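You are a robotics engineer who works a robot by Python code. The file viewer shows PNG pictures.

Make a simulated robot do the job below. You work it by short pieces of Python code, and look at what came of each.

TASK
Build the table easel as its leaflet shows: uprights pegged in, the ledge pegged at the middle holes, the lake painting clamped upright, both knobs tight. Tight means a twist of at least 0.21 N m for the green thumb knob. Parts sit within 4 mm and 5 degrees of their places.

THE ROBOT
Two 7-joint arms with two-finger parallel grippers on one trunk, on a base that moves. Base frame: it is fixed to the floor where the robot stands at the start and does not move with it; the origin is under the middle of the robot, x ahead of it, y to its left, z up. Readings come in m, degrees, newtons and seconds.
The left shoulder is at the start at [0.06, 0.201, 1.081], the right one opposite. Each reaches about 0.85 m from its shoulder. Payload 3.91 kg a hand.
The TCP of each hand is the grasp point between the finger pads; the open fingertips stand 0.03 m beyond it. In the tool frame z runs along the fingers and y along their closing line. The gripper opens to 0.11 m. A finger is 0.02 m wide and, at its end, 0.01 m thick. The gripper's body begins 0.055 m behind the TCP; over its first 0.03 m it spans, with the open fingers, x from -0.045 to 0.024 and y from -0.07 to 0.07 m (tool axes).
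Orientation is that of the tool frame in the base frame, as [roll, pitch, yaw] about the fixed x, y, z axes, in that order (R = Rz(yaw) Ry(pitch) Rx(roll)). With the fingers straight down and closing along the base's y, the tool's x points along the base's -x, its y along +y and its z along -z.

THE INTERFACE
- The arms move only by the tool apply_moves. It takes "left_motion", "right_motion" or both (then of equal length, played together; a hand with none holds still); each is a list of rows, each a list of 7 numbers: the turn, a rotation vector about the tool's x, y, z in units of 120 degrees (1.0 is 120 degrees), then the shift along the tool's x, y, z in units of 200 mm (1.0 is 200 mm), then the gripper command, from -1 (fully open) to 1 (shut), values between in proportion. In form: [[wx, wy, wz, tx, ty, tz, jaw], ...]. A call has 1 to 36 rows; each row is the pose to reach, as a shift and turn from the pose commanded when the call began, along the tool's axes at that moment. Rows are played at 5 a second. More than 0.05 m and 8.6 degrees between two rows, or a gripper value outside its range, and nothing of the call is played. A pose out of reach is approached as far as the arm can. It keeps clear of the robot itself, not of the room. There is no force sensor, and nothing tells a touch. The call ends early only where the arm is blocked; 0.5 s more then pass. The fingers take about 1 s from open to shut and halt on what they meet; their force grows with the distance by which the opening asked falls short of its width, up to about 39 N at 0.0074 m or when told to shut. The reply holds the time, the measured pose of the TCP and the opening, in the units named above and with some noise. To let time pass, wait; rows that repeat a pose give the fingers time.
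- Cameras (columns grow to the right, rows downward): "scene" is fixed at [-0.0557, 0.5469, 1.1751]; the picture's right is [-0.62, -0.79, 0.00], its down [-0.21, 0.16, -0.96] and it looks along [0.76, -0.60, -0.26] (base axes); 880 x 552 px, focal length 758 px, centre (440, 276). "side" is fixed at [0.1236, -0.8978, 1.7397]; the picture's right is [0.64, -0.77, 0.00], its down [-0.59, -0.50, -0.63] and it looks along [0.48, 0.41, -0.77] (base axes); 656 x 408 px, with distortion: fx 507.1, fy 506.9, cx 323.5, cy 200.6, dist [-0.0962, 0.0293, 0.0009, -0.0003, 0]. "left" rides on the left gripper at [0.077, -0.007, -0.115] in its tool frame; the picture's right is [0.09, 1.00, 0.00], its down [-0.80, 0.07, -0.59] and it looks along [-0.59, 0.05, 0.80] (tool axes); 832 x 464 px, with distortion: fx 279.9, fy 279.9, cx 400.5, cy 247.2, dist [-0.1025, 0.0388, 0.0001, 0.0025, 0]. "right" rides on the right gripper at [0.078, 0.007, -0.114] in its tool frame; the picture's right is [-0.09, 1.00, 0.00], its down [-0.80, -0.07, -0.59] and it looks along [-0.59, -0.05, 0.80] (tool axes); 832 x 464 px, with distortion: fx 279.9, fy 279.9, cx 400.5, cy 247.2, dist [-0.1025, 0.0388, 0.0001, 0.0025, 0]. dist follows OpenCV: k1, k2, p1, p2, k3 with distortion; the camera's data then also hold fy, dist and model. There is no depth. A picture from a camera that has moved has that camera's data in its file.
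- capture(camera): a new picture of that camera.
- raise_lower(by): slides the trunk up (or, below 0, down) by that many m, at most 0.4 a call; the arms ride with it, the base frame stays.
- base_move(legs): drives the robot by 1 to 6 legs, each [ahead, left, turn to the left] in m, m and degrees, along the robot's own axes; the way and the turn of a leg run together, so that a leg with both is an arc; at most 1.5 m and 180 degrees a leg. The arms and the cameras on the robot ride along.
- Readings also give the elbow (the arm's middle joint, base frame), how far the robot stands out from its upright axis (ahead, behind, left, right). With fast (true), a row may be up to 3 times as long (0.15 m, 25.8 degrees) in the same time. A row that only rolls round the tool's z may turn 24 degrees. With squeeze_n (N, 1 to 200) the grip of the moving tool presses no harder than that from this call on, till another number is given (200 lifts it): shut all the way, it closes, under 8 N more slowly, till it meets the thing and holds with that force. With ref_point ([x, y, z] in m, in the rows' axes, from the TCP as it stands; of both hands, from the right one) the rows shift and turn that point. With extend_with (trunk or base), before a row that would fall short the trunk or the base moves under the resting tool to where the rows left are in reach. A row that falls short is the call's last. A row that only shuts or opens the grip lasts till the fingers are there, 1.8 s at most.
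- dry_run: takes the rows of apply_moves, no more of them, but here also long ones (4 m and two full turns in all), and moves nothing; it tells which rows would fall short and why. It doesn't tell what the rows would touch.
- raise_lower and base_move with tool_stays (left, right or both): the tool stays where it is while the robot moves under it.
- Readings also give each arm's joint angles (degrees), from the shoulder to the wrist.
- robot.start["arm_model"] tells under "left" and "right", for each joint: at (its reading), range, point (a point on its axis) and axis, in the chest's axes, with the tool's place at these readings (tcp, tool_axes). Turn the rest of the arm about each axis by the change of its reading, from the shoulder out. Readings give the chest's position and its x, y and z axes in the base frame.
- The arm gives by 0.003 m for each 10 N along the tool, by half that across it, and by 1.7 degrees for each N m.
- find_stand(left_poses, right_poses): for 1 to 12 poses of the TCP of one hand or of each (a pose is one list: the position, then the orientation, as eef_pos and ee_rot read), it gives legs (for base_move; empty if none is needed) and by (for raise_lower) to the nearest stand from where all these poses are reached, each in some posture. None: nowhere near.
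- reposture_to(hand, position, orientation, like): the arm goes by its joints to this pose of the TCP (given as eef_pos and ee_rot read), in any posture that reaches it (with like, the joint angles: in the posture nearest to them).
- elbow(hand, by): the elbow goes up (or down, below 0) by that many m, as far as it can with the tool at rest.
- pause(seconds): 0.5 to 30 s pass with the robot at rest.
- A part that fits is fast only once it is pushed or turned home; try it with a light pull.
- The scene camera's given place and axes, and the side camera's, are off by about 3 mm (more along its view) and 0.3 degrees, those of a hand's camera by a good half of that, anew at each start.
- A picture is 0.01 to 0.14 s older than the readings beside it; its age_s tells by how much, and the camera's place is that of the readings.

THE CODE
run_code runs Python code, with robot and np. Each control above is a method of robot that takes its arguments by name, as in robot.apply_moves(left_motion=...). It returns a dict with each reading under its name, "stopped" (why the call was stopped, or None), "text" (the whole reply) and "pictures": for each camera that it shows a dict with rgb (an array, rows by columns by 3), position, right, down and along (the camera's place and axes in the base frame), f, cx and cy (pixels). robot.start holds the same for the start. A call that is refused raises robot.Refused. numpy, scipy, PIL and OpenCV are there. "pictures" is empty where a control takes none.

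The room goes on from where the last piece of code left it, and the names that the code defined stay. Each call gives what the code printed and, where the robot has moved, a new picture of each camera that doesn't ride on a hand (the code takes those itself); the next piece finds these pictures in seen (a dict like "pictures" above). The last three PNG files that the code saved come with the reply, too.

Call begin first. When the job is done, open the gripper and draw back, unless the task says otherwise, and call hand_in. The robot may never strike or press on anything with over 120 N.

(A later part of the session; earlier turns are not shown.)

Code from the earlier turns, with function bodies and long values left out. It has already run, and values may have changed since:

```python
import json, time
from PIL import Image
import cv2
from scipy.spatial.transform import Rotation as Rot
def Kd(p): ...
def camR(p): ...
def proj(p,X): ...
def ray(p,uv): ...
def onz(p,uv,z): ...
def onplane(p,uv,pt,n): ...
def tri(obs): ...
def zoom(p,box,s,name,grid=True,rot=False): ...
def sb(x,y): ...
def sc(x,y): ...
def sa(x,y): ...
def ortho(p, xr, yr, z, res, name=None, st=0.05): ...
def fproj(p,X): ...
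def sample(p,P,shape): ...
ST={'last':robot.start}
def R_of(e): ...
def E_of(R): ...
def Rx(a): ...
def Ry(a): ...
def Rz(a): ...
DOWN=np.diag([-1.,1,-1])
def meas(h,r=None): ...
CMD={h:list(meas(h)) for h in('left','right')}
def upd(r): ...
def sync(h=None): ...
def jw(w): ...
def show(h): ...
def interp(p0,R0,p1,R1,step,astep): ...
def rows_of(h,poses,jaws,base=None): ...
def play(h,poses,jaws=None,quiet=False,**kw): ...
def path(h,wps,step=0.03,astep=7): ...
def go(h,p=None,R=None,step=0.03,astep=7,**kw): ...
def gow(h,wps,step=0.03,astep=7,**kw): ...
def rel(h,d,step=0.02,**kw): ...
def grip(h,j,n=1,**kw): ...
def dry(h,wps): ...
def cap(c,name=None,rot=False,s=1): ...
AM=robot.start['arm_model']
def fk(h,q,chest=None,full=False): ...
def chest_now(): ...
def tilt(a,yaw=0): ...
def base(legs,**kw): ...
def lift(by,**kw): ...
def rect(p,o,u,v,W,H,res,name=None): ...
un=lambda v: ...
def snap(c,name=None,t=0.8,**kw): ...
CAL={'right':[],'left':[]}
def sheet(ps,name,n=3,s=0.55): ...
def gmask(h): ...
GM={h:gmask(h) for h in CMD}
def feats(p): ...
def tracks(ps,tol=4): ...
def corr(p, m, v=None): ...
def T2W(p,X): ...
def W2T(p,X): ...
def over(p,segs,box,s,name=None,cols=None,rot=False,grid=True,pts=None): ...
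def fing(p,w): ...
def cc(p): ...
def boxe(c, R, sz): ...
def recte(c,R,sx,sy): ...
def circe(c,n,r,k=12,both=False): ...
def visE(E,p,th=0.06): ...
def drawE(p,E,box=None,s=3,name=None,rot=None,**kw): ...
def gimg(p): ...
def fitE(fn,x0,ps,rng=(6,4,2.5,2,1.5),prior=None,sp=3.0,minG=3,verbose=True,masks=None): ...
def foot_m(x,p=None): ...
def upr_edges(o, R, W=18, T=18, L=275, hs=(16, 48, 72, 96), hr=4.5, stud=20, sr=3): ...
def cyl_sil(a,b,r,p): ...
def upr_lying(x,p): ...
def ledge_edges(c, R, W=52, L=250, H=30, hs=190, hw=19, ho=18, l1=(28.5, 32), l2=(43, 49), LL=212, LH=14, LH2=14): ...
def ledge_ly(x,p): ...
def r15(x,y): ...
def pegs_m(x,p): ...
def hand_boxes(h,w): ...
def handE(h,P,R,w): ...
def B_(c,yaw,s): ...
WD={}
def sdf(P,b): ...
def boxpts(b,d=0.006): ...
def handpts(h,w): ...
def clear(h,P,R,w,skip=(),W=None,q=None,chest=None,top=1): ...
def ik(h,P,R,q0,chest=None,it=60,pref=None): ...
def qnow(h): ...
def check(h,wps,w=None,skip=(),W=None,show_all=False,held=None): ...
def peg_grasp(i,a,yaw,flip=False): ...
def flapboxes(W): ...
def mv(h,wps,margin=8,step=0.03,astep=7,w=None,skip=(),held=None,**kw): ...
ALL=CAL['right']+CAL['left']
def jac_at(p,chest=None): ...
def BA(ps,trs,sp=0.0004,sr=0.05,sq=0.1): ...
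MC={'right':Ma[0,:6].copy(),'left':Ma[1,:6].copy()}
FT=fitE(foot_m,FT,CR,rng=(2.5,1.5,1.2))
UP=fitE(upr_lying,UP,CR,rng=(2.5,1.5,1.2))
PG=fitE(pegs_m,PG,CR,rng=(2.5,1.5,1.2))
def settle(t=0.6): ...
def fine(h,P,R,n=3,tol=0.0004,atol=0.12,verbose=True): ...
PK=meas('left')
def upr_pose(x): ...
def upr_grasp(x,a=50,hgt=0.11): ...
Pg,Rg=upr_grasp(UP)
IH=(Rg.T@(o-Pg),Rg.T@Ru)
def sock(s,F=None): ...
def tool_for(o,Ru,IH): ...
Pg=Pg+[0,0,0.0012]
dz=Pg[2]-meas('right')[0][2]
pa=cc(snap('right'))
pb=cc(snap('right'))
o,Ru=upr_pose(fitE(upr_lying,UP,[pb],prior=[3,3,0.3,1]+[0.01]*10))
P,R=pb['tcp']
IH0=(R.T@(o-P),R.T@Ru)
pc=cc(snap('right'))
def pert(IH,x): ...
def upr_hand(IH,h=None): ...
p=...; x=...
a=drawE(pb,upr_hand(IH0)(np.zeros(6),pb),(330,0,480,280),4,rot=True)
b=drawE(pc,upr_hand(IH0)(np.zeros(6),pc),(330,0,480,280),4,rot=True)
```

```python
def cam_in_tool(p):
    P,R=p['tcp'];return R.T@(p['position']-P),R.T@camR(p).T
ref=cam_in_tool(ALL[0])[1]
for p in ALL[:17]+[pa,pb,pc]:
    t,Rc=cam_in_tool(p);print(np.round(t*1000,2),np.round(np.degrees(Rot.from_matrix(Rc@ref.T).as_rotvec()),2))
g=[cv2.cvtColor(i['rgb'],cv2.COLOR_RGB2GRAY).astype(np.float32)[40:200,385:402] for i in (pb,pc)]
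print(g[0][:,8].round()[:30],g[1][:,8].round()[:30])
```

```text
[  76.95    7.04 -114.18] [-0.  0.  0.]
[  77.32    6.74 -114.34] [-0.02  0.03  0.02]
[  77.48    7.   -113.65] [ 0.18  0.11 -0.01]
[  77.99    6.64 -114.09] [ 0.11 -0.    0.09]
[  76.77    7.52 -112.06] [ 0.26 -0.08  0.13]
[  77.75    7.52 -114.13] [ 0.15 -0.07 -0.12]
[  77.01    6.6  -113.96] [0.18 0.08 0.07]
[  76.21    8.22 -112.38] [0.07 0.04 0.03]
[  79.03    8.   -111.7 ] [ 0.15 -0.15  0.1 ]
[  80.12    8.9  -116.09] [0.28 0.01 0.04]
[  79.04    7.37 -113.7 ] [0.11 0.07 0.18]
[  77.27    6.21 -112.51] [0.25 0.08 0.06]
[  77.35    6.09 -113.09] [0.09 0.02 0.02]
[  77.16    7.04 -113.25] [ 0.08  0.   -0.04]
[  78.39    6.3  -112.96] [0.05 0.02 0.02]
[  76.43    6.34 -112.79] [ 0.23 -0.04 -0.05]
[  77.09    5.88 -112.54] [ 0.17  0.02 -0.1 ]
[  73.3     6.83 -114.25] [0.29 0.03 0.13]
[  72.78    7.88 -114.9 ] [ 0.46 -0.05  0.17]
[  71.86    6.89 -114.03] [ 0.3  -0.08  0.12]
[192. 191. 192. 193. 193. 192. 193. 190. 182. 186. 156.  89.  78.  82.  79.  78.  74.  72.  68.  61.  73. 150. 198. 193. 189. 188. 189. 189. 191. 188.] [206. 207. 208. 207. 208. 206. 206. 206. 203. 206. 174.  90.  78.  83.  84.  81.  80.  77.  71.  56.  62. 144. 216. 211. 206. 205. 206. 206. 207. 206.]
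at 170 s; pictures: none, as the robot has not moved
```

```python
# nominal camera-in-tool from the calibration set
CIT={}
for h in CAL:
    ts=[cam_in_tool(corr(p,MC[h])) for p in CAL[h]]
    CIT[h]=(np.mean([t[0] for t in ts],0),Rot.from_matrix([t[1] for t in ts]).mean().as_matrix())
print(CIT)
def tool_from_cam(p):
    t,Rc=CIT[p['cam']];R=camR(p).T@Rc.T;u,_,vt=np.linalg.svd(R);R=u@vt;return p['position']-R@t,R
def cc(p):
    q=corr(p,MC[p['cam']]);q['read']=p['tcp'];q['tcp']=tool_from_cam(q);return q
def cs(h,t=0.6): return cc(snap(h,t=t))
for p in(pa,pb,pc): p['tcp']=tool_from_cam(p)
o,Ru=upr_pose(fitE(upr_lying,UP,[pb],prior=[3,3,0.3,1]+[0.01]*10))
P,R=pb['tcp'];IH0=(R.T@(o-P),R.T@Ru);print(IH0)
for p in (pb,pc): x=fitE(upr_hand(IH0),np.zeros(6),[p],prior=[3,3,3,1,2,1])
WD.pop('upr1')
def held_upr(IH): return boxpts((IH[0]+IH[1][:,2]*0.15,IH[1],np.array([0.018,0.018,0.3])),0.01)
so,sR=sock(-1);P,R=tool_for(so+[0,0,0.03],sR,IH0)
w=[((0.52,-0.60,0.90),None),((0.56,-0.64,0.96),tilt(0,60)),((0.60,-0.66,0.97),tilt(30,25)),(P+[0,0,0.01],R),(P,R)]
mv('right',w,held=held_upr(IH0),astep=6,step=0.02)
p=cs('right');drawE(p,upr_hand(IH0)(np.zeros(6),p)+foot_m(FT),(250,0,650,280),3,'a.png',rot=True);
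```

```text
{'right': (array([ 0.0734,  0.0077, -0.1146]), array([[-0.0897, -0.7998, -0.5935],
       [ 0.996 , -0.0714, -0.0543],
       [ 0.0011, -0.596 ,  0.803 ]])), 'left': (array([ 0.0772, -0.0058, -0.1153]), array([[ 0.0881, -0.8005, -0.5929],
       [ 0.9961,  0.0673,  0.057 ],
       [-0.0057, -0.5956,  0.8033]]))}
fit [ 526.56 -713.21  757.88    2.14   17.92   17.37  277.69   16.5    48.51   72.57   96.53    4.21   20.11    2.97] n 134 med 0.2 sd [0.13 0.21 0.26 0.09 0.01 0.01 0.01 0.01 0.01 0.01 0.01 0.01 0.01 0.01]
(array([0.0774, 0.0003, 0.0967]), array([[ 0.6416, -0.0037, -0.767 ],
       [-0.0044, -1.    ,  0.0011],
       [-0.767 ,  0.0027, -0.6416]]))
fit [-0.05 -0.02  0.61 -0.06  0.56 -0.03] n 137 med 0.19 sd [0.19 0.19 0.7  0.72 0.5  0.6 ]
fit [-0.07 -0.    0.02 -0.06  0.51 -0.03] n 135 med 0.16 sd [0.19 0.19 0.72 0.72 0.5  0.6 ]
check right [(29.0, 'held/foot'), (41.8, 'held/pegblock'), (46.8, 'held/peg0'), (52.0, 'held/table')] ikerr 0.0001 q [  19.   39.   24.  117. -141.   35.  118.]
right pos [ 0.6627 -0.6663  0.946 ] rot [179.8, 49.9, -179.9] w 0.0172 q [20.3, 38.8, 25.5, 116.8, -139.7, 35.5, 116.9] | err mm [-0.9 -3.   2.1] deg [ 0.07  0.19 -0.19]
at 177 s; pictures: scene, side, a.png
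```

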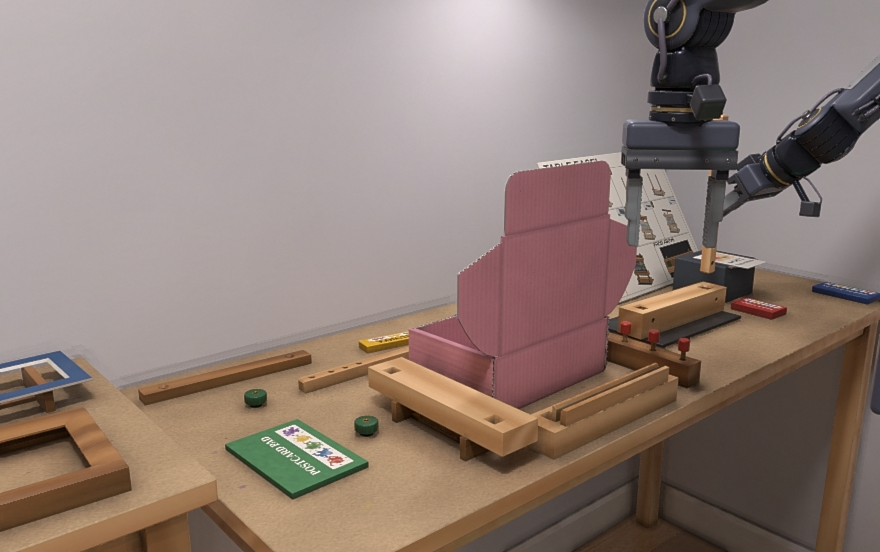

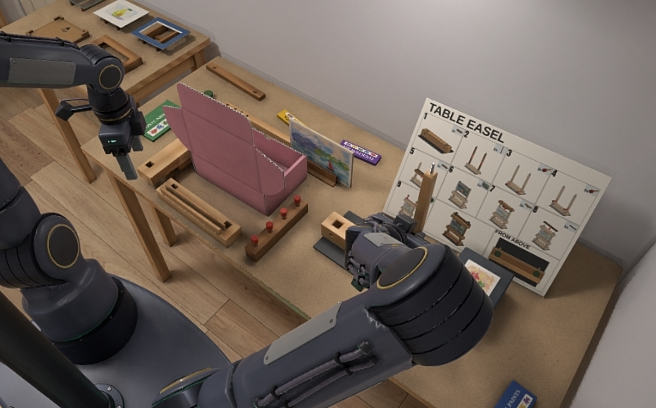

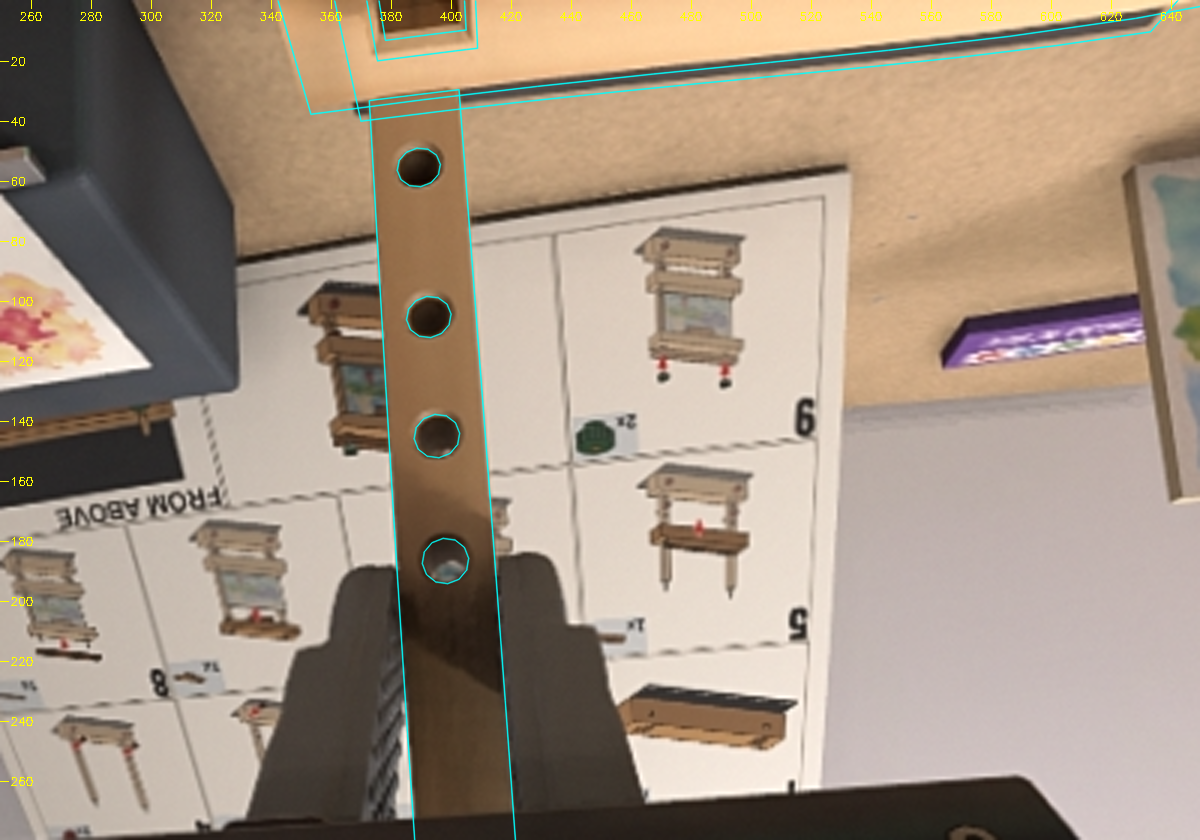

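```python
def arm_boxes(h,q=None,pose=None,w=None,tag=None):
    q=qnow(h) if q is None else q;P,R,pt,_=fk(h,q,None,True)
    if pose is not None: P,R=pose
    w=ST['last'][h+'_grip_width'] if w is None else w;tag=tag or h
    W={tag+'H%d'%i:(P+R@c,R@r,s) for i,(c,r,s) in enumerate(hand_boxes(h,w))}
    for k,(a,b,r) in enumerate([(pt[1],pt[3],0.055),(pt[3],pt[5],0.045)]):
        d=un(b-a);u=un(np.cross(d,[0.01,0.02,1]));W[tag+'A%d'%k]=((a+b)/2,np.c_[u,np.cross(d,u),d],np.array([2*r,2*r,np.linalg.norm(b-a)+2*r]))
    return W
OTH={'left':'right','right':'left'}
def fakecam(h,P,R):
    t,Rc=CIT[h];C=(R@Rc).T;b=CAL[h][0]
    return {'position':P+R@t,'right':C[0],'down':C[1],'along':C[2],**{k:b[k] for k in('f','fy','cx','cy','dist')},'cam':h,'tcp':(P,R)}
def seen_ok(c,T,Wocc):
    uv=fproj(c,T)
    if (uv[:,0]<40).any() or (uv[:,0]>790).any() or (uv[:,1]<12).any() or (uv[:,1]>450).any(): return False
    if (GMe[c['cam']][uv[:,1].astype(int),uv[:,0].astype(int)]==0).any(): return False
    S=np.vstack([np.linspace(c['position'],t,30)[2:-3] for t in T])
    return all(sdf(S,b).min()>0.001 for b in Wocc.values())
GMe={h:cv2.erode(GM[h],np.ones((15,15),np.uint8)) for h in GM}
def find_view(h,T,vdir,cone=25,dist=(0.17,0.26),extra=None,noocc=(),n=6000,margin=20,best=5,tl=(-30,70),seed=0,roll=25):
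    rs=np.random.RandomState(seed);T=np.array(T,float);ctr=T.mean(0);W={**WD,**arm_boxes(OTH[h]),**(extra or {})};Wocc={k:v for k,v in W.items() if k not in noocc and k not in('table','table2','wall','wallr')}
    out=[];q0=qnow(h);rg=np.array(AM[h]['range'])
    for i in range(n):
        v=un(un(vdir)+rs.randn(3)*np.radians(cone)/2)
        D=rs.uniform(*dist);cp=ctr-v*D
        R=Rz(rs.uniform(-180,180))@Ry(-rs.uniform(*tl))@Rx(rs.uniform(-roll,roll))@DOWN;P=cp-R@CIT[h][0]
        c=fakecam(h,P,R)
        if c['along']@v<0.6 or not seen_ok(c,T,Wocc): continue
        if clear(h,P,R,0.11,W=W)[0][0]<margin: continue
        q,e=ik(h,P,R,q0,it=40)
        if e>1e-3 or np.minimum(q-rg[:,0],rg[:,1]-q).min()<12 or abs(q[5])<15: continue
        d=clear(h,P,R,0.11,W=W,q=q)[0]
        if d[0]<margin: continue
        sc_=D*400+np.degrees(np.arccos(v@un(vdir)))*0.6+np.abs(q-q0).sum()*0.05-min(d[0],45)*0.4
        out.append((sc_,P,R,q,d,D,v))
    out.sort(key=lambda a:a[0])
    for o in out[:best]: print(round(o[0]),o[1],np.round(E_of(o[2])),np.round(o[3]),o[4],round(o[5],3),np.round(o[6],2))
    return [(o[1],o[2]) for o in out[:best]]
def check(h,wps,w=None,skip=(),W=None,held=None):
    w=ST['last'][h+'_grip_width'] if w is None else w;W={**(W or WD),**arm_boxes(OTH[h])}
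    ps=path(h,wps,0.015,5);q=qnow(h);worst={};em=0;rg=np.array(AM[h]['range']);lim=999
    for P,R in ps:
        q,e=ik(h,P,R,q,it=8);em=max(em,e);lim=min(lim,np.minimum(q-rg[:,0],rg[:,1]-q).min())
        for d,k in clear(h,P,R,w,skip,W,q,top=3): worst[k]=min(worst.get(k,999),d)
        if held is not None:
            X=P+held@R.T
            for k,b in W.items():
                if k not in skip: worst['held/'+k]=min(worst.get('held/'+k,999),round(float(sdf(X,b).min())*1000,1))
    print('check',h,sorted([(d,k) for k,d in worst.items()])[:4],'ikerr',round(em,4),'lim',round(lim),'q',np.round(q))
    return min(worst.values()) if em<0.004 else -1
t=time.time()
ex={'u':B_((so[0],so[1],0.95),0,(0.018,0.018,0.32))}
VW=find_view('left',[so+[0,0.012,0],so+[0,0.012,0.05],so+[0,0.012,0.09],so+[-0.02,0.03,0],so+[0.02,0.03,0]],(0.1,-1,-0.45),extra=ex,noocc=('u','foot'),n=20000);print(time.time()-t)
```

```text
79 [ 0.7691 -0.5771  0.8701] [-179.   34.  143.] [-12.  77.  22.  57. -55.  31.  15.] (32.9, 'rightH2') 0.175 [ 0.14 -0.8  -0.58]
81 [ 0.5779 -0.577   0.8133] [179.  24.  53.] [ -0.  82.  41.  71. -47.  57. -76.] (26.7, 'foot') 0.184 [ 0.25 -0.9  -0.36]
81 [ 0.5864 -0.5577  0.8269] [171.  27.  37.] [  3.  81.  44.  71. -43.  59. -95.] (23.7, 'rightH4') 0.192 [ 0.1  -0.92 -0.37]
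82 [ 0.5727 -0.6155  0.825 ] [-178.   40.   67.] [  3.  85.  45.  71. -37.  50. -73.] (24.8, 'rightH4') 0.171 [ 0.39 -0.88 -0.26]
83 [ 0.7452 -0.5457  0.8349] [-162.   33.  167.] [ -9.  74.  14.  69. -46.  16.  29.] (32.0, 'foot') 0.179 [ 0.33 -0.87 -0.37]
12.107930183410645
at 177 s; pictures: none, as the robot has not moved
```

```python
grip('left',-1)
Pv,Rv=np.array([0.765,-0.555,0.87]),tilt(34,-37)
mv('left',[((0.45,-0.35,1.05),tilt(10,-30)),((0.64,-0.48,0.95),tilt(25,-37)),(Pv,Rv)],margin=20)
pl=cs('left');pr=cs('right');pl['right_']=pr['tcp']
drawE(pl,upr_hand(IH0,'right_')(np.zeros(6),pl)+foot_m(FT),(0,0,832,300),1.7,'a.png',rot=True);
```

```text
left pos [ 0.4197 -0.1508  1.0189] rot [-179.8, 0.1, 134.9] w 0.1094 q [36.6, -0.2, 23.4, 121.4, -23.4, 56.2, -46.1] | err mm [-0.3 -0.8 -1.1] deg [-0.21  0.07 -0.1 ]
check left [(22.7, 'flap4'), (32.8, 'flap5'), (36.3, 'rightH4'), (42.9, 'leaflet')] ikerr 0.0 lim 28 q [ -7.  76.  27.  62. -64.  32.  19.]
left pos [ 0.7658 -0.5569  0.8717] rot [-179.9, 33.8, 142.8] w 0.1094 q [-7.0, 75.4, 28.8, 62.0, -65.5, 32.4, 19.6] | err mm [ 0.8 -1.9  1.7] deg [ 0.05  0.21 -0.26]
at 184 s; pictures: scene, side, a.png
```

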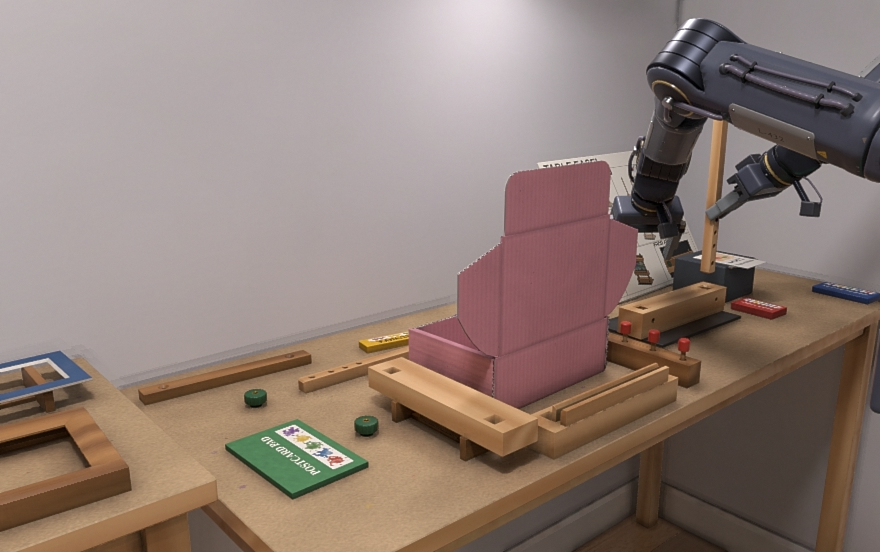

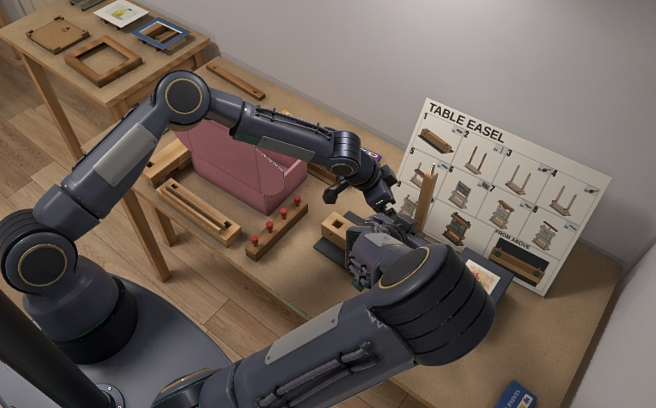

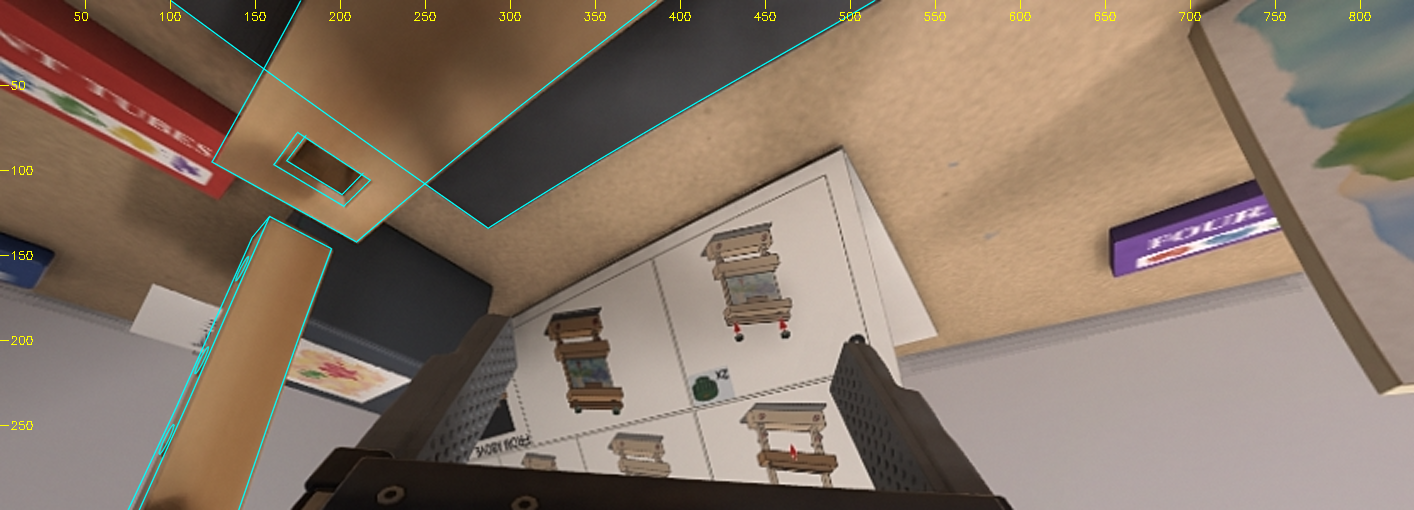

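```python
def xfE(E,x,c):
    R=Rot.from_rotvec(np.radians(x[3:6])).as_matrix();t=np.array(x[:3])*1e-3+c-R@c
    return [(R@a+t,R@b+t,[R@m for m in n]) for a,b,n in E]
def relfit(fixedE,movE,c,ps,pr_m=(3,3,3,1.5,1.5,1.5),rng=(4,3,2,1.5),pr_c=(1,1,1,.15,.15,.15),draw=None,s=3,pad=40,verbose=False):
    # fixedE, movE: functions of picture giving edges. returns perturbation of the moving part about c
    idx={id(p):i for i,p in enumerate(ps)};FE=[fixedE(p) for p in ps];ME=[movE(p) for p in ps]
    def fn(x,p):
        i=idx[id(p)];return xfE(FE[i]+xfE(ME[i],x[:6],c),x[6+6*i:12+6*i],c)
    x=fitE(fn,np.zeros(6+6*len(ps)),ps,rng=rng,prior=list(pr_m)+list(pr_c)*len(ps),verbose=verbose)
    if draw:
        ims=[]
        for p in ps:
            uv=fproj(p,c[None])[0];hw=int(350/s);x0=int(np.clip(uv[0]-hw,0,p['rgb'].shape[1]-2*hw));y0=int(np.clip(uv[1]-hw,0,p['rgb'].shape[0]-2*hw))
            ims.append(drawE(p,fn(x,p),(x0,y0,x0+2*hw,y0+2*hw),s))
        Image.fromarray(np.hstack(ims)).save(draw)
    return x
def foot_E(p): return foot_m(FT)[:-4]+foot_m(FT)[-4:]
def upr_state(IH,s,draw=None,h='right'):
    pr=cs(h);pl=cc(snap(OTH[h],t=0.5));so,sR=sock(s);P,R=pr['tcp'];o=P+R@IH[0];Ru=R@IH[1]
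    x=relfit(foot_E,lambda p:upr_edges(o,Ru,18,18,276,(16.2,48.2,72.2,96.2),4.2),o,[pl,pr],draw=draw)
    o2=o+x[:3]*1e-3;R2=Rot.from_rotvec(np.radians(x[3:6])).as_matrix()@Ru
    e=(o2-so)*1e3;rv=np.degrees(Rot.from_matrix(R2@sR.T).as_rotvec())
    print('upright-socket mm',np.round(e,2),'deg',np.round(rv,2),'| kin',np.round((o-so)*1e3,2),np.round(np.degrees(Rot.from_matrix(Ru@sR.T).as_rotvec()),2),'| read-cmd',np.round((pr['read'][0]-CMD[h][0])*1e3,1))
    return o2,R2
upr_state(IH0,-1,'a.png')
for d in[(0.0005,0,0),(0.0005,0,0),(-0.0005,0,0),(-0.0005,0,0),(0,0.0005,0),(0,0.0005,0),(0,-0.0005,0),(0,-0.0005,0),(0,0,-0.01),(0,0,-0.01)]:
    print(d);rel('right',d,0.005,quiet=True);upr_state(IH0,-1,'b.png')
```

```text
upright-socket mm [ 0.3  -2.46 30.5 ] deg [ 0.12  0.34 -0.34] | kin [ 0.17 -2.48 30.48] [ 0.2   0.33 -0.09] | read-cmd [ 1.2 -3.7  1.4]
(0.0005, 0, 0)
upright-socket mm [-1.01 -0.52 30.9 ] deg [0.11 0.35 1.91] | kin [-0.36  0.11 29.58] [ 0.21  0.22 -0.1 ] | read-cmd [-0.1 -1.7  1. ]
(0.0005, 0, 0)
upright-socket mm [-0.98 -0.54 30.88] deg [0.12 0.33 1.91] | kin [-0.36  0.11 29.59] [ 0.21  0.22 -0.1 ] | read-cmd [-0.6 -1.7  1. ]
(-0.0005, 0, 0)
upright-socket mm [-1.98 -0.78 30.71] deg [0.11 0.28 1.86] | kin [-2.14 -2.34 30.4 ] [ 0.14  0.29 -0.06] | read-cmd [-1.6 -0.7  1. ]
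(-0.0005, 0, 0)
upright-socket mm [-2.57 -0.13 30.58] deg [0.12 0.35 1.72] | kin [-2.54 -1.01 29.36] [ 0.17  0.34 -0.15] | read-cmd [-0.6 -1.2  0.4]
(0, 0.0005, 0)
upright-socket mm [-2.53 -0.18 30.61] deg [0.14 0.33 1.75] | kin [-2.53 -1.02 29.38] [ 0.17  0.33 -0.15] | read-cmd [-0.6 -1.7  0.4]
(0, 0.0005, 0)
upright-socket mm [-2.55 -0.16 30.61] deg [0.15 0.35 1.78] | kin [-2.54 -1.02 29.37] [ 0.17  0.33 -0.15] | read-cmd [-0.6 -2.2  0.4]
(0, -0.0005, 0)
upright-socket mm [-2.56 -0.16 30.59] deg [0.14 0.36 1.81] | kin [-2.54 -1.03 29.37] [ 0.16  0.33 -0.15] | read-cmd [-0.6 -1.7  0.4]
(0, -0.0005, 0)
upright-socket mm [-2.57 -0.15 30.58] deg [0.15 0.36 1.77] | kin [-2.54 -1.02 29.37] [ 0.17  0.33 -0.15] | read-cmd [-0.6 -1.2  0.4]
(0, 0, -0.01)
upright-socket mm [-2.2  -0.22 20.72] deg [0.17 0.33 1.35] | kin [-1.75 -1.55 19.58] [ 0.17  0.3  -0.12] | read-cmd [-1.1 -0.8  0.2]
(0, 0, -0.01)
upright-socket mm [-1.9  -0.73  9.9 ] deg [-0.16  0.07  1.65] | kin [-1.45 -0.96  9.84] [-0.14 -0.04 -0.01] | read-cmd [-0.5 -0.8 -0.5]
at 201 s; pictures: scene, side, a.png, b.png
```

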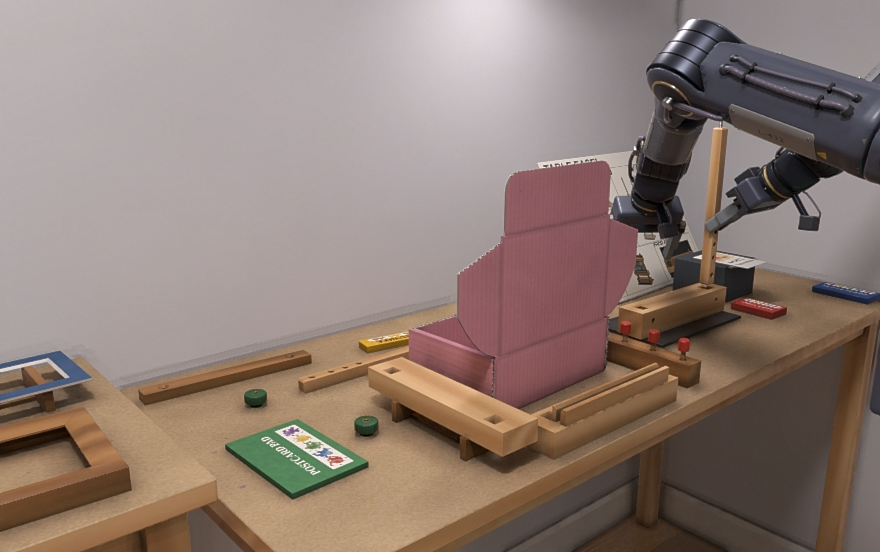

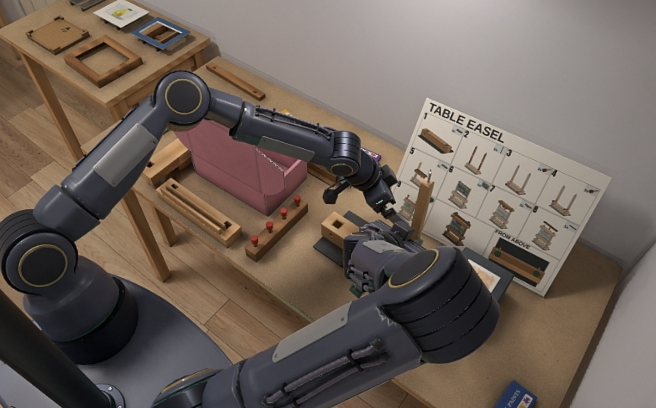

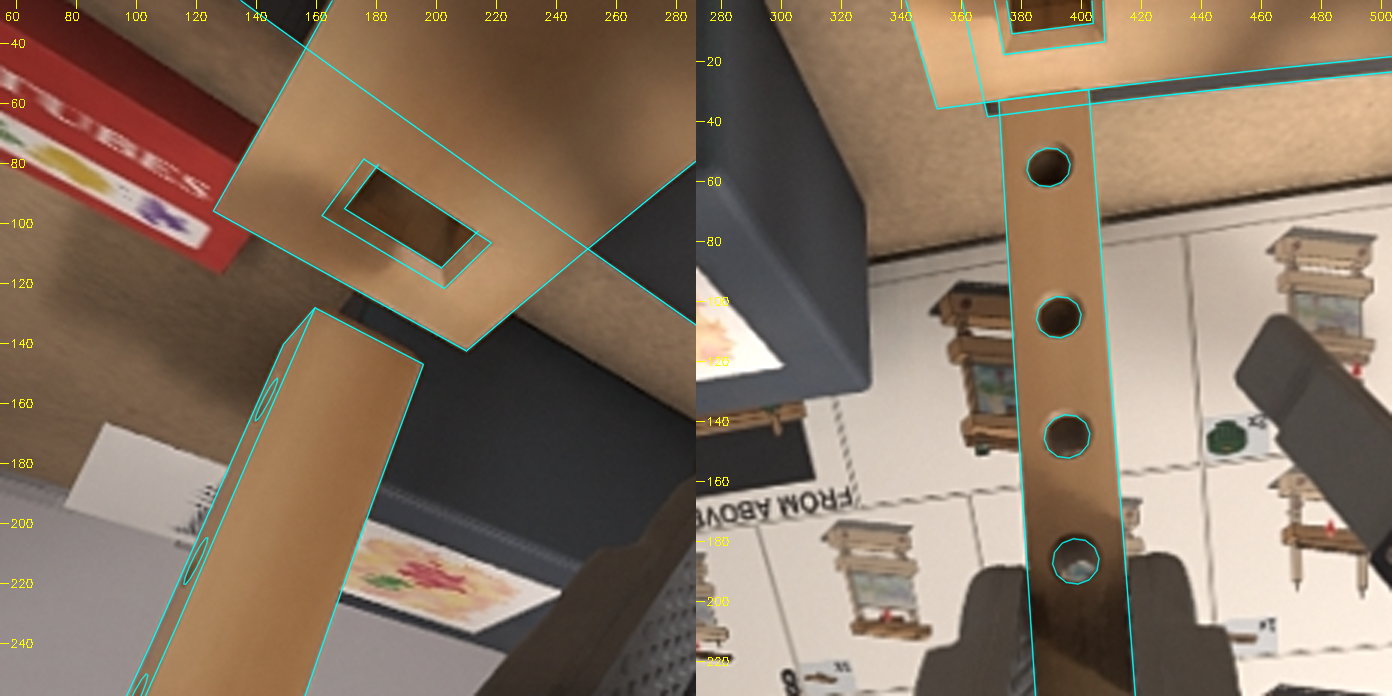

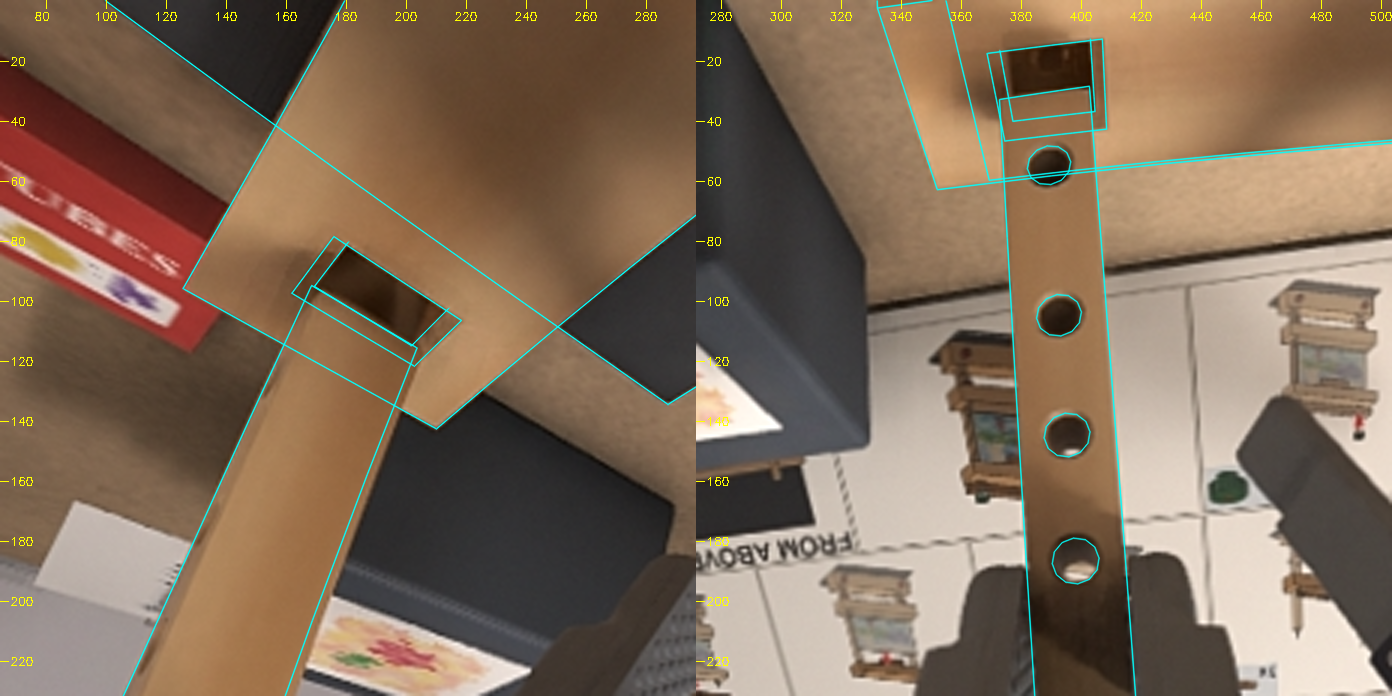

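```python
def visE(E,p,th=0.015): return [i for i,e in enumerate(E) if max(n@un(p['position']-(e[0]+e[1])/2) for n in e[2])>th]
def upr_state(IH,s,draw=None,h='right'):
    pr=cs(h);pl=cc(snap(OTH[h],t=0.5));so,sR=sock(s);P,R=pr['tcp'];o=P+R@IH[0];Ru=R@IH[1]
    dz=max(0,(so[2]-o[2])*1e3)
    def mE(p):
        E=upr_edges(o+Ru[:,2]*dz*1e-3,Ru,18,18,276-dz,[k-dz for k in(16.2,48.2,72.2,96.2) if k-dz>4],4.2);return E
    x=relfit(foot_E,mE,o,[pl,pr],draw=draw,pr_m=(2,2,2,.6,.8,.25),rng=(3,2,1.5))
    o2=o+x[:3]*1e-3;R2=Rot.from_rotvec(np.radians(x[3:6])).as_matrix()@Ru
    e=(o2-so)*1e3;rv=np.degrees(Rot.from_matrix(R2@sR.T).as_rotvec())
    print('upright-socket mm',np.round(e,2),'deg',np.round(rv,2),'| kin',np.round((o-so)*1e3,2),np.round(np.degrees(Rot.from_matrix(Ru@sR.T).as_rotvec()),2),'| read-cmd',np.round((pr['read'][0]-CMD[h][0])*1e3,1))
    return o2,R2
upr_state(IH0,-1)
rel('right',(0.0017,0.0007,-0.007),0.003,quiet=True);upr_state(IH0,-1,'a.png');
```

```text
upright-socket mm [-1.54 -0.97  9.75] deg [-0.18 -0.19  0.11] | kin [-1.45 -1.06  9.84] [-0.14 -0.04 -0.01] | read-cmd [-0.5 -0.8 -0.5]
upright-socket mm [-0.07  0.13  3.04] deg [-0.05 -0.1  -0.04] | kin [ 0.35 -0.73  2.02] [-0.03  0.04 -0.1 ] | read-cmd [-0.2 -1.  -1.4]
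at 204 s; pictures: scene, side, a.png
```

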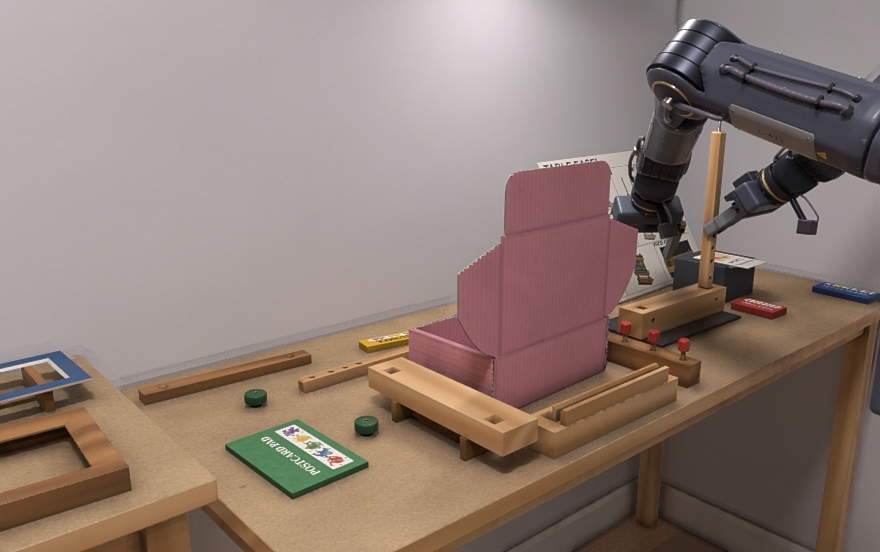

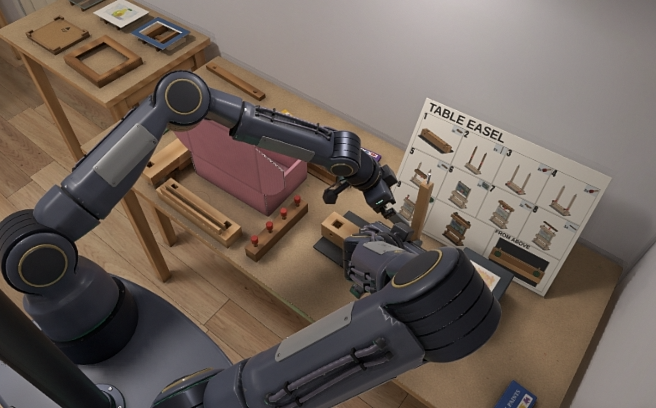

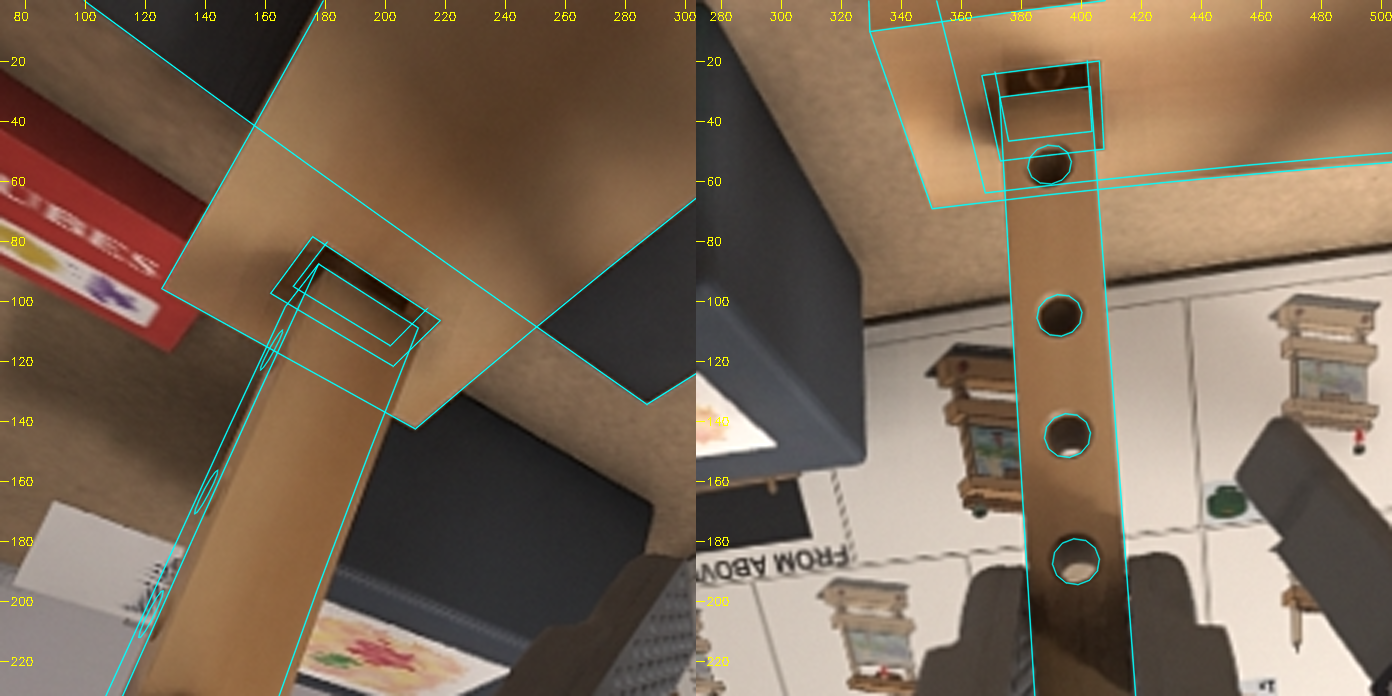

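```python
for d in(0.012,0.012,0.008,0.004):
    rel('right',(0,0,-d),0.002,quiet=True);o2,R2=upr_state(IH0,-1,'a.png')
    if (meas('right')[0]-CMD['right'][0])[2]>0.003: break
```

```text
upright-socket mm [ 0.14 -0.5  -9.99] deg [-0.12  0.26 -0.19] | kin [  0.25  -0.65 -11.01] [-0.14  0.09 -0.04] | read-cmd [-2.3 -1.2 -1.8]
upright-socket mm [ -1.08  -0.18 -20.72] deg [-0.18  0.04 -0.07] | kin [ -0.57  -0.48 -21.23] [-0.12  0.1  -0.1 ] | read-cmd [-1.1 -1.8 -2.5]
upright-socket mm [ -1.4   -0.16 -27.63] deg [-0.08  0.17  0.03] | kin [ -0.92  -0.6  -29.22] [-0.08  0.16 -0.01] | read-cmd [-1.5 -0.9 -1.1]
upright-socket mm [  0.07  -0.1  -34.61] deg [-0.04  0.25 -0.  ] | kin [  0.27  -0.59 -32.69] [-0.18  0.08  0.01] | read-cmd [-0.1 -1.3  1.1]
at 213 s; pictures: scene, side, a.png
```

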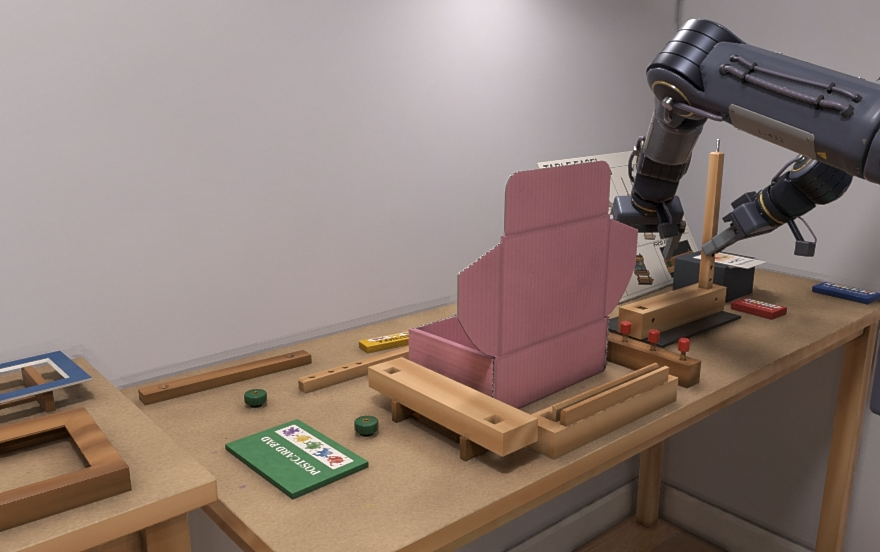

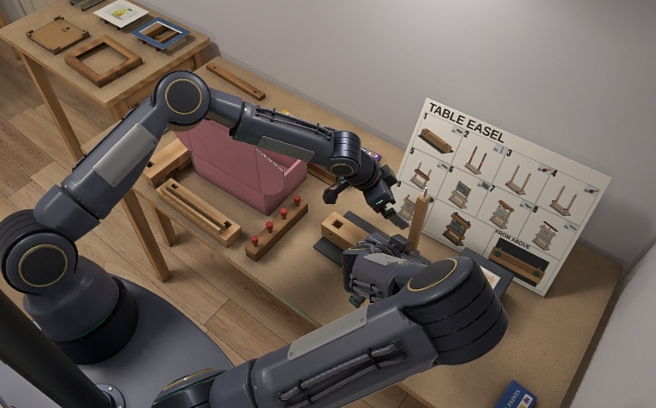

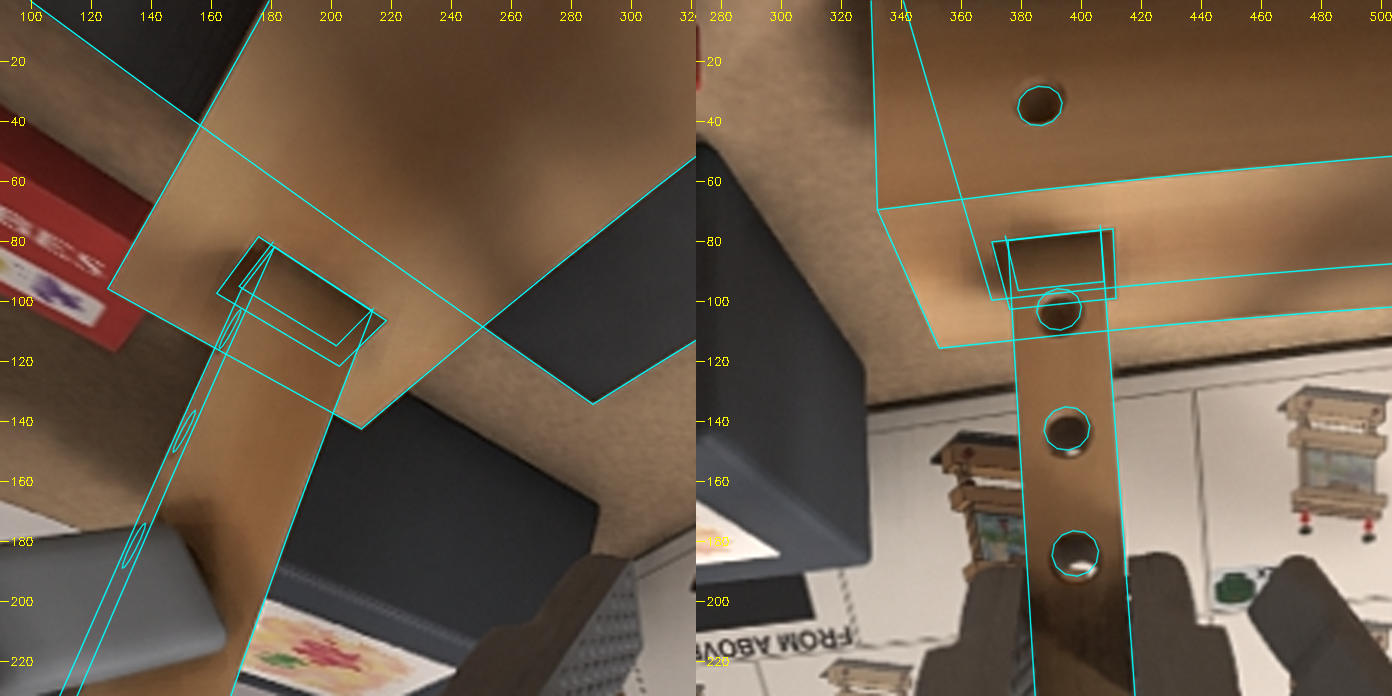

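```python
def loc(p,Efn=None,c=None,pr=(1.5,1.5,1.5,.1,.1,.1),rng=(3,2,1.5)):
    # localise a picture on fixed edges; returns corrected picture
    E=(Efn or foot_E)(p);c=np.array(FT[:3])*1e-3 if c is None else c
    x=fitE(lambda x,p:xfE(E,x,c),np.zeros(6),[p],prior=pr,rng=rng,verbose=False)
    R=Rot.from_rotvec(np.radians(x[3:6])).as_matrix();q=dict(p);q['position']=c+R.T@(p['position']-c-x[:3]*1e-3)
    for k in('right','down','along'): q[k]=R.T@p[k]
    if p.get('cam') in CIT: q['tcp']=tool_from_cam(q)
    q['dx']=x;return q
def upr_depth(IH,s):
    p=loc(cs('right'),c=sock(s)[0]);P,R=p['tcp'];print(np.round((P+R@IH[0]-sock(s)[0])*1e3,2),'tcp-cmd',np.round((P-CMD['right'][0])*1e3,1),np.round(p['dx'],1));return p
upr_depth(IH0,-1)
for i in range(2):
    rel('right',(0,0,-0.002),0.001,quiet=True);p=upr_depth(IH0,-1)
```

```text
[  0.63  -0.36 -33.22] tcp-cmd [-1.  -0.7 -0.2] [-0.4 -0.2  0.5 -0.   0.   0.1]
[  1.01  -0.38 -33.88] tcp-cmd [-0.8 -0.7  1.1] [-0.7  0.9  0.6  0.1  0.1 -0. ]
[  1.32  -0.45 -33.88] tcp-cmd [-0.6 -0.6  3.1] [-0.7  0.9  0.7  0.1  0.1 -0. ]
at 216 s; pictures: scene, side
```

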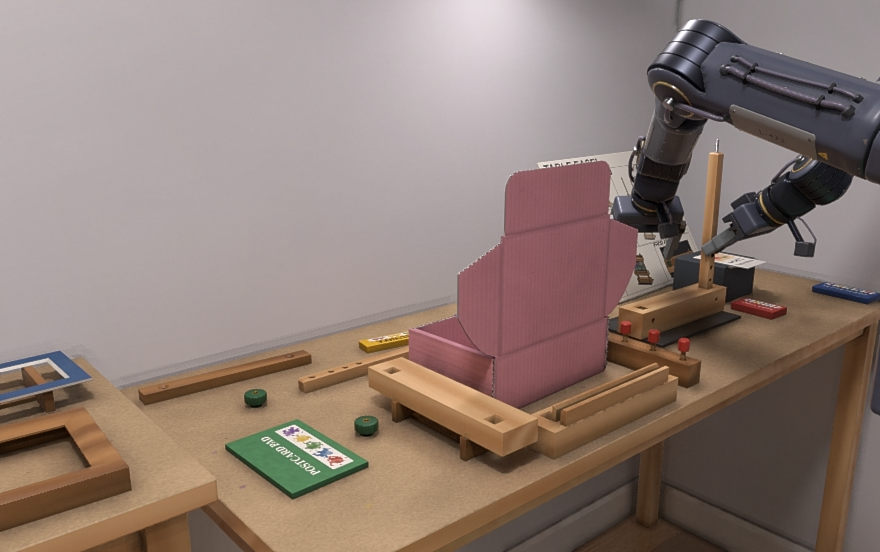

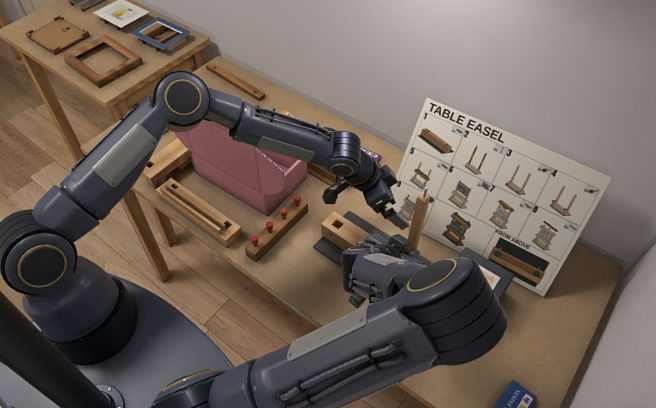

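```python
rel('right',(0,0,0.0025),0.002,quiet=True)
grip('right',jw(0.04));settle()
def back(h,d,**kw): return rel(h,-CMD[h][1][:,2]*d,**kw)
rel('right',(-0.06,0,0.015),0.012)
p=cs('right');pl=cs('left')
so,sR=sock(-1);o=so-[0,0,0.034]
x=relfit(foot_E,lambda p:upr_edges(so,sR,18,18,242,(14.2,38.2,62.2),4.2),so,[pl,p],draw='a.png',pr_m=(1,1,2,1,1,.5));print(x[:6])
WD['uR']=B_((so[0],so[1],0.925),0.7,(0.018,0.018,0.265))
mv('left',[((0.64,-0.49,0.95),tilt(25,-37)),((0.45,-0.35,1.05),tilt(10,-30)),((0.40,-0.15,1.05),tilt(0,-20))],margin=15)
def peg_grasp(i,a,yaw,v0=0.0218,u0=None):
    c=np.array([PG[2*i]/1e3,PG[2*i+1]/1e3,0.7967]);R=tilt(a-90,yaw)
    ar=np.radians(a);u=np.array([-np.cos(ar),0,np.sin(ar)]);v=np.array([np.sin(ar),0,np.cos(ar)])
    g=u*(0.0141 if u0 is None else u0)+v*v0
    return c-R@g,R
for i in(2,3):
    W3={k:v for k,v in WD.items() if k!='peg%d'%i};out=[]
    for yaw in range(-150,-40,10):
        P,R=peg_grasp(i,45,yaw);q,e=ik('right',P,R,[10,60,30,90,-50,40,30]);d=min(clear('right',P+[0,0,dz],R,0.028,W=W3,q=q,skip=('pegblock',))[0] for dz in(0,0.036));out.append((yaw,d,np.round(q).tolist(),round(e,3)))
    print(i);[print(o) for o in out]
```

```text
right pos [ 0.6642 -0.6626  0.8792] rot [180.0, 49.9, -179.7] w 0.0403 q [23.9, 50.5, 25.5, 115.4, -152.2, 42.9, 122.7] | err mm [-1.1 -0.  -0.2] deg [-0.06  0.19 -0.14]
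right pos [ 0.6043 -0.6642  0.895 ] rot [180.0, 50.0, -179.6] w 0.0403 q [26.4, 45.2, 27.3, 128.0, -154.9, 49.1, 127.5] | err mm [-1.  -1.6  0.6] deg [-0.06  0.09 -0.04]
[ 0.1173 -0.0876 -1.6188  0.136   0.0716 -0.2364]
check left [(28.0, 'flap4'), (38.0, 'flap5'), (47.2, 'uR'), (49.6, 'rightH4')] ikerr 0.0 lim 27 q [ 38.  -7.  24. 122. -19.  61. -26.]
left pos [ 0.3995 -0.1473  1.0484] rot [-179.7, 0.2, 159.8] w 0.1094 q [35.4, -7.0, 20.9, 121.5, -18.9, 61.1, -26.6] | err mm [-0.5  2.7 -1.6] deg [-0.35 -0.08 -0.2 ]
2
(-150, (3.0, 'peg1'), [-20.0, 71.0, 10.0, 101.0, 31.0, -35.0, 132.0], np.float64(0.0))
(-140, (-0.8, 'peg1'), [-15.0, 70.0, 11.0, 101.0, 19.0, -28.0, 130.0], np.float64(0.0))
(-130, (-0.8, 'peg1'), [-9.0, 70.0, 14.0, 99.0, 10.0, -19.0, 125.0], np.float64(0.0))
(-120, (1.6, 'peg1'), [-2.0, 71.0, 19.0, 96.0, 2.0, -10.0, 120.0], np.float64(0.0))
(-110, (6.0, 'peg1'), [3.0, 72.0, 23.0, 91.0, -3.0, 2.0, 112.0], np.float64(0.0))
(-100, (9.8, 'peg1'), [6.0, 74.0, 27.0, 86.0, -6.0, 14.0, 105.0], np.float64(0.0))
(-90, (14.0, 'peg1'), [7.0, 77.0, 29.0, 79.0, -7.0, 26.0, 97.0], np.float64(0.0))
(-80, (11.9, 'peg3'), [6.0, 79.0, 30.0, 71.0, -8.0, 39.0, 90.0], np.float64(0.0))
(-70, (7.9, 'peg3'), [4.0, 83.0, 31.0, 62.0, -9.0, 51.0, 84.0], np.float64(0.0))
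(-60, (3.7, 'peg3'), [1.0, 87.0, 32.0, 51.0, -11.0, 64.0, 77.0], np.float64(0.0))
(-50, (-0.1, 'peg3'), [-3.0, 92.0, 32.0, 38.0, -12.0, 77.0, 70.0], np.float64(0.0))
3
(-150, (-3.4, 'flap3'), [-22.0, 73.0, 4.0, 91.0, 32.0, -25.0, 132.0], np.float64(0.0))
(-140, (-1.7, 'flap4'), [-16.0, 72.0, 8.0, 91.0, 19.0, -19.0, 130.0], np.float64(0.0))
(-130, (-0.3, 'peg2'), [-9.0, 72.0, 13.0, 88.0, 9.0, -11.0, 126.0], np.float64(0.0))
(-120, (2.1, 'peg2'), [-2.0, 73.0, 18.0, 85.0, 1.0, -1.0, 120.0], np.float64(0.0))
(-110, (6.5, 'peg2'), [2.0, 75.0, 24.0, 79.0, -3.0, 11.0, 112.0], np.float64(0.0))
(-100, (10.3, 'peg2'), [5.0, 78.0, 27.0, 73.0, -6.0, 23.0, 104.0], np.float64(0.0))
(-90, (14.5, 'peg2'), [5.0, 81.0, 30.0, 65.0, -7.0, 36.0, 96.0], np.float64(0.0))
(-80, (17.4, 'peg2'), [4.0, 85.0, 31.0, 55.0, -8.0, 49.0, 89.0], np.float64(0.0))
(-70, (17.4, 'peg2'), [1.0, 89.0, 32.0, 42.0, -9.0, 63.0, 82.0], np.float64(0.0))
(-60, (18.1, 'peg2'), [-4.0, 96.0, 33.0, 25.0, -11.0, 78.0, 75.0], np.float64(0.0))
(-50, (18.9, 'paint'), [-18.0, 115.0, 35.0, 3.0, -13.0, 113.0, 62.0], np.float64(0.115))
at 226 s; pictures: scene, side, a.png
```

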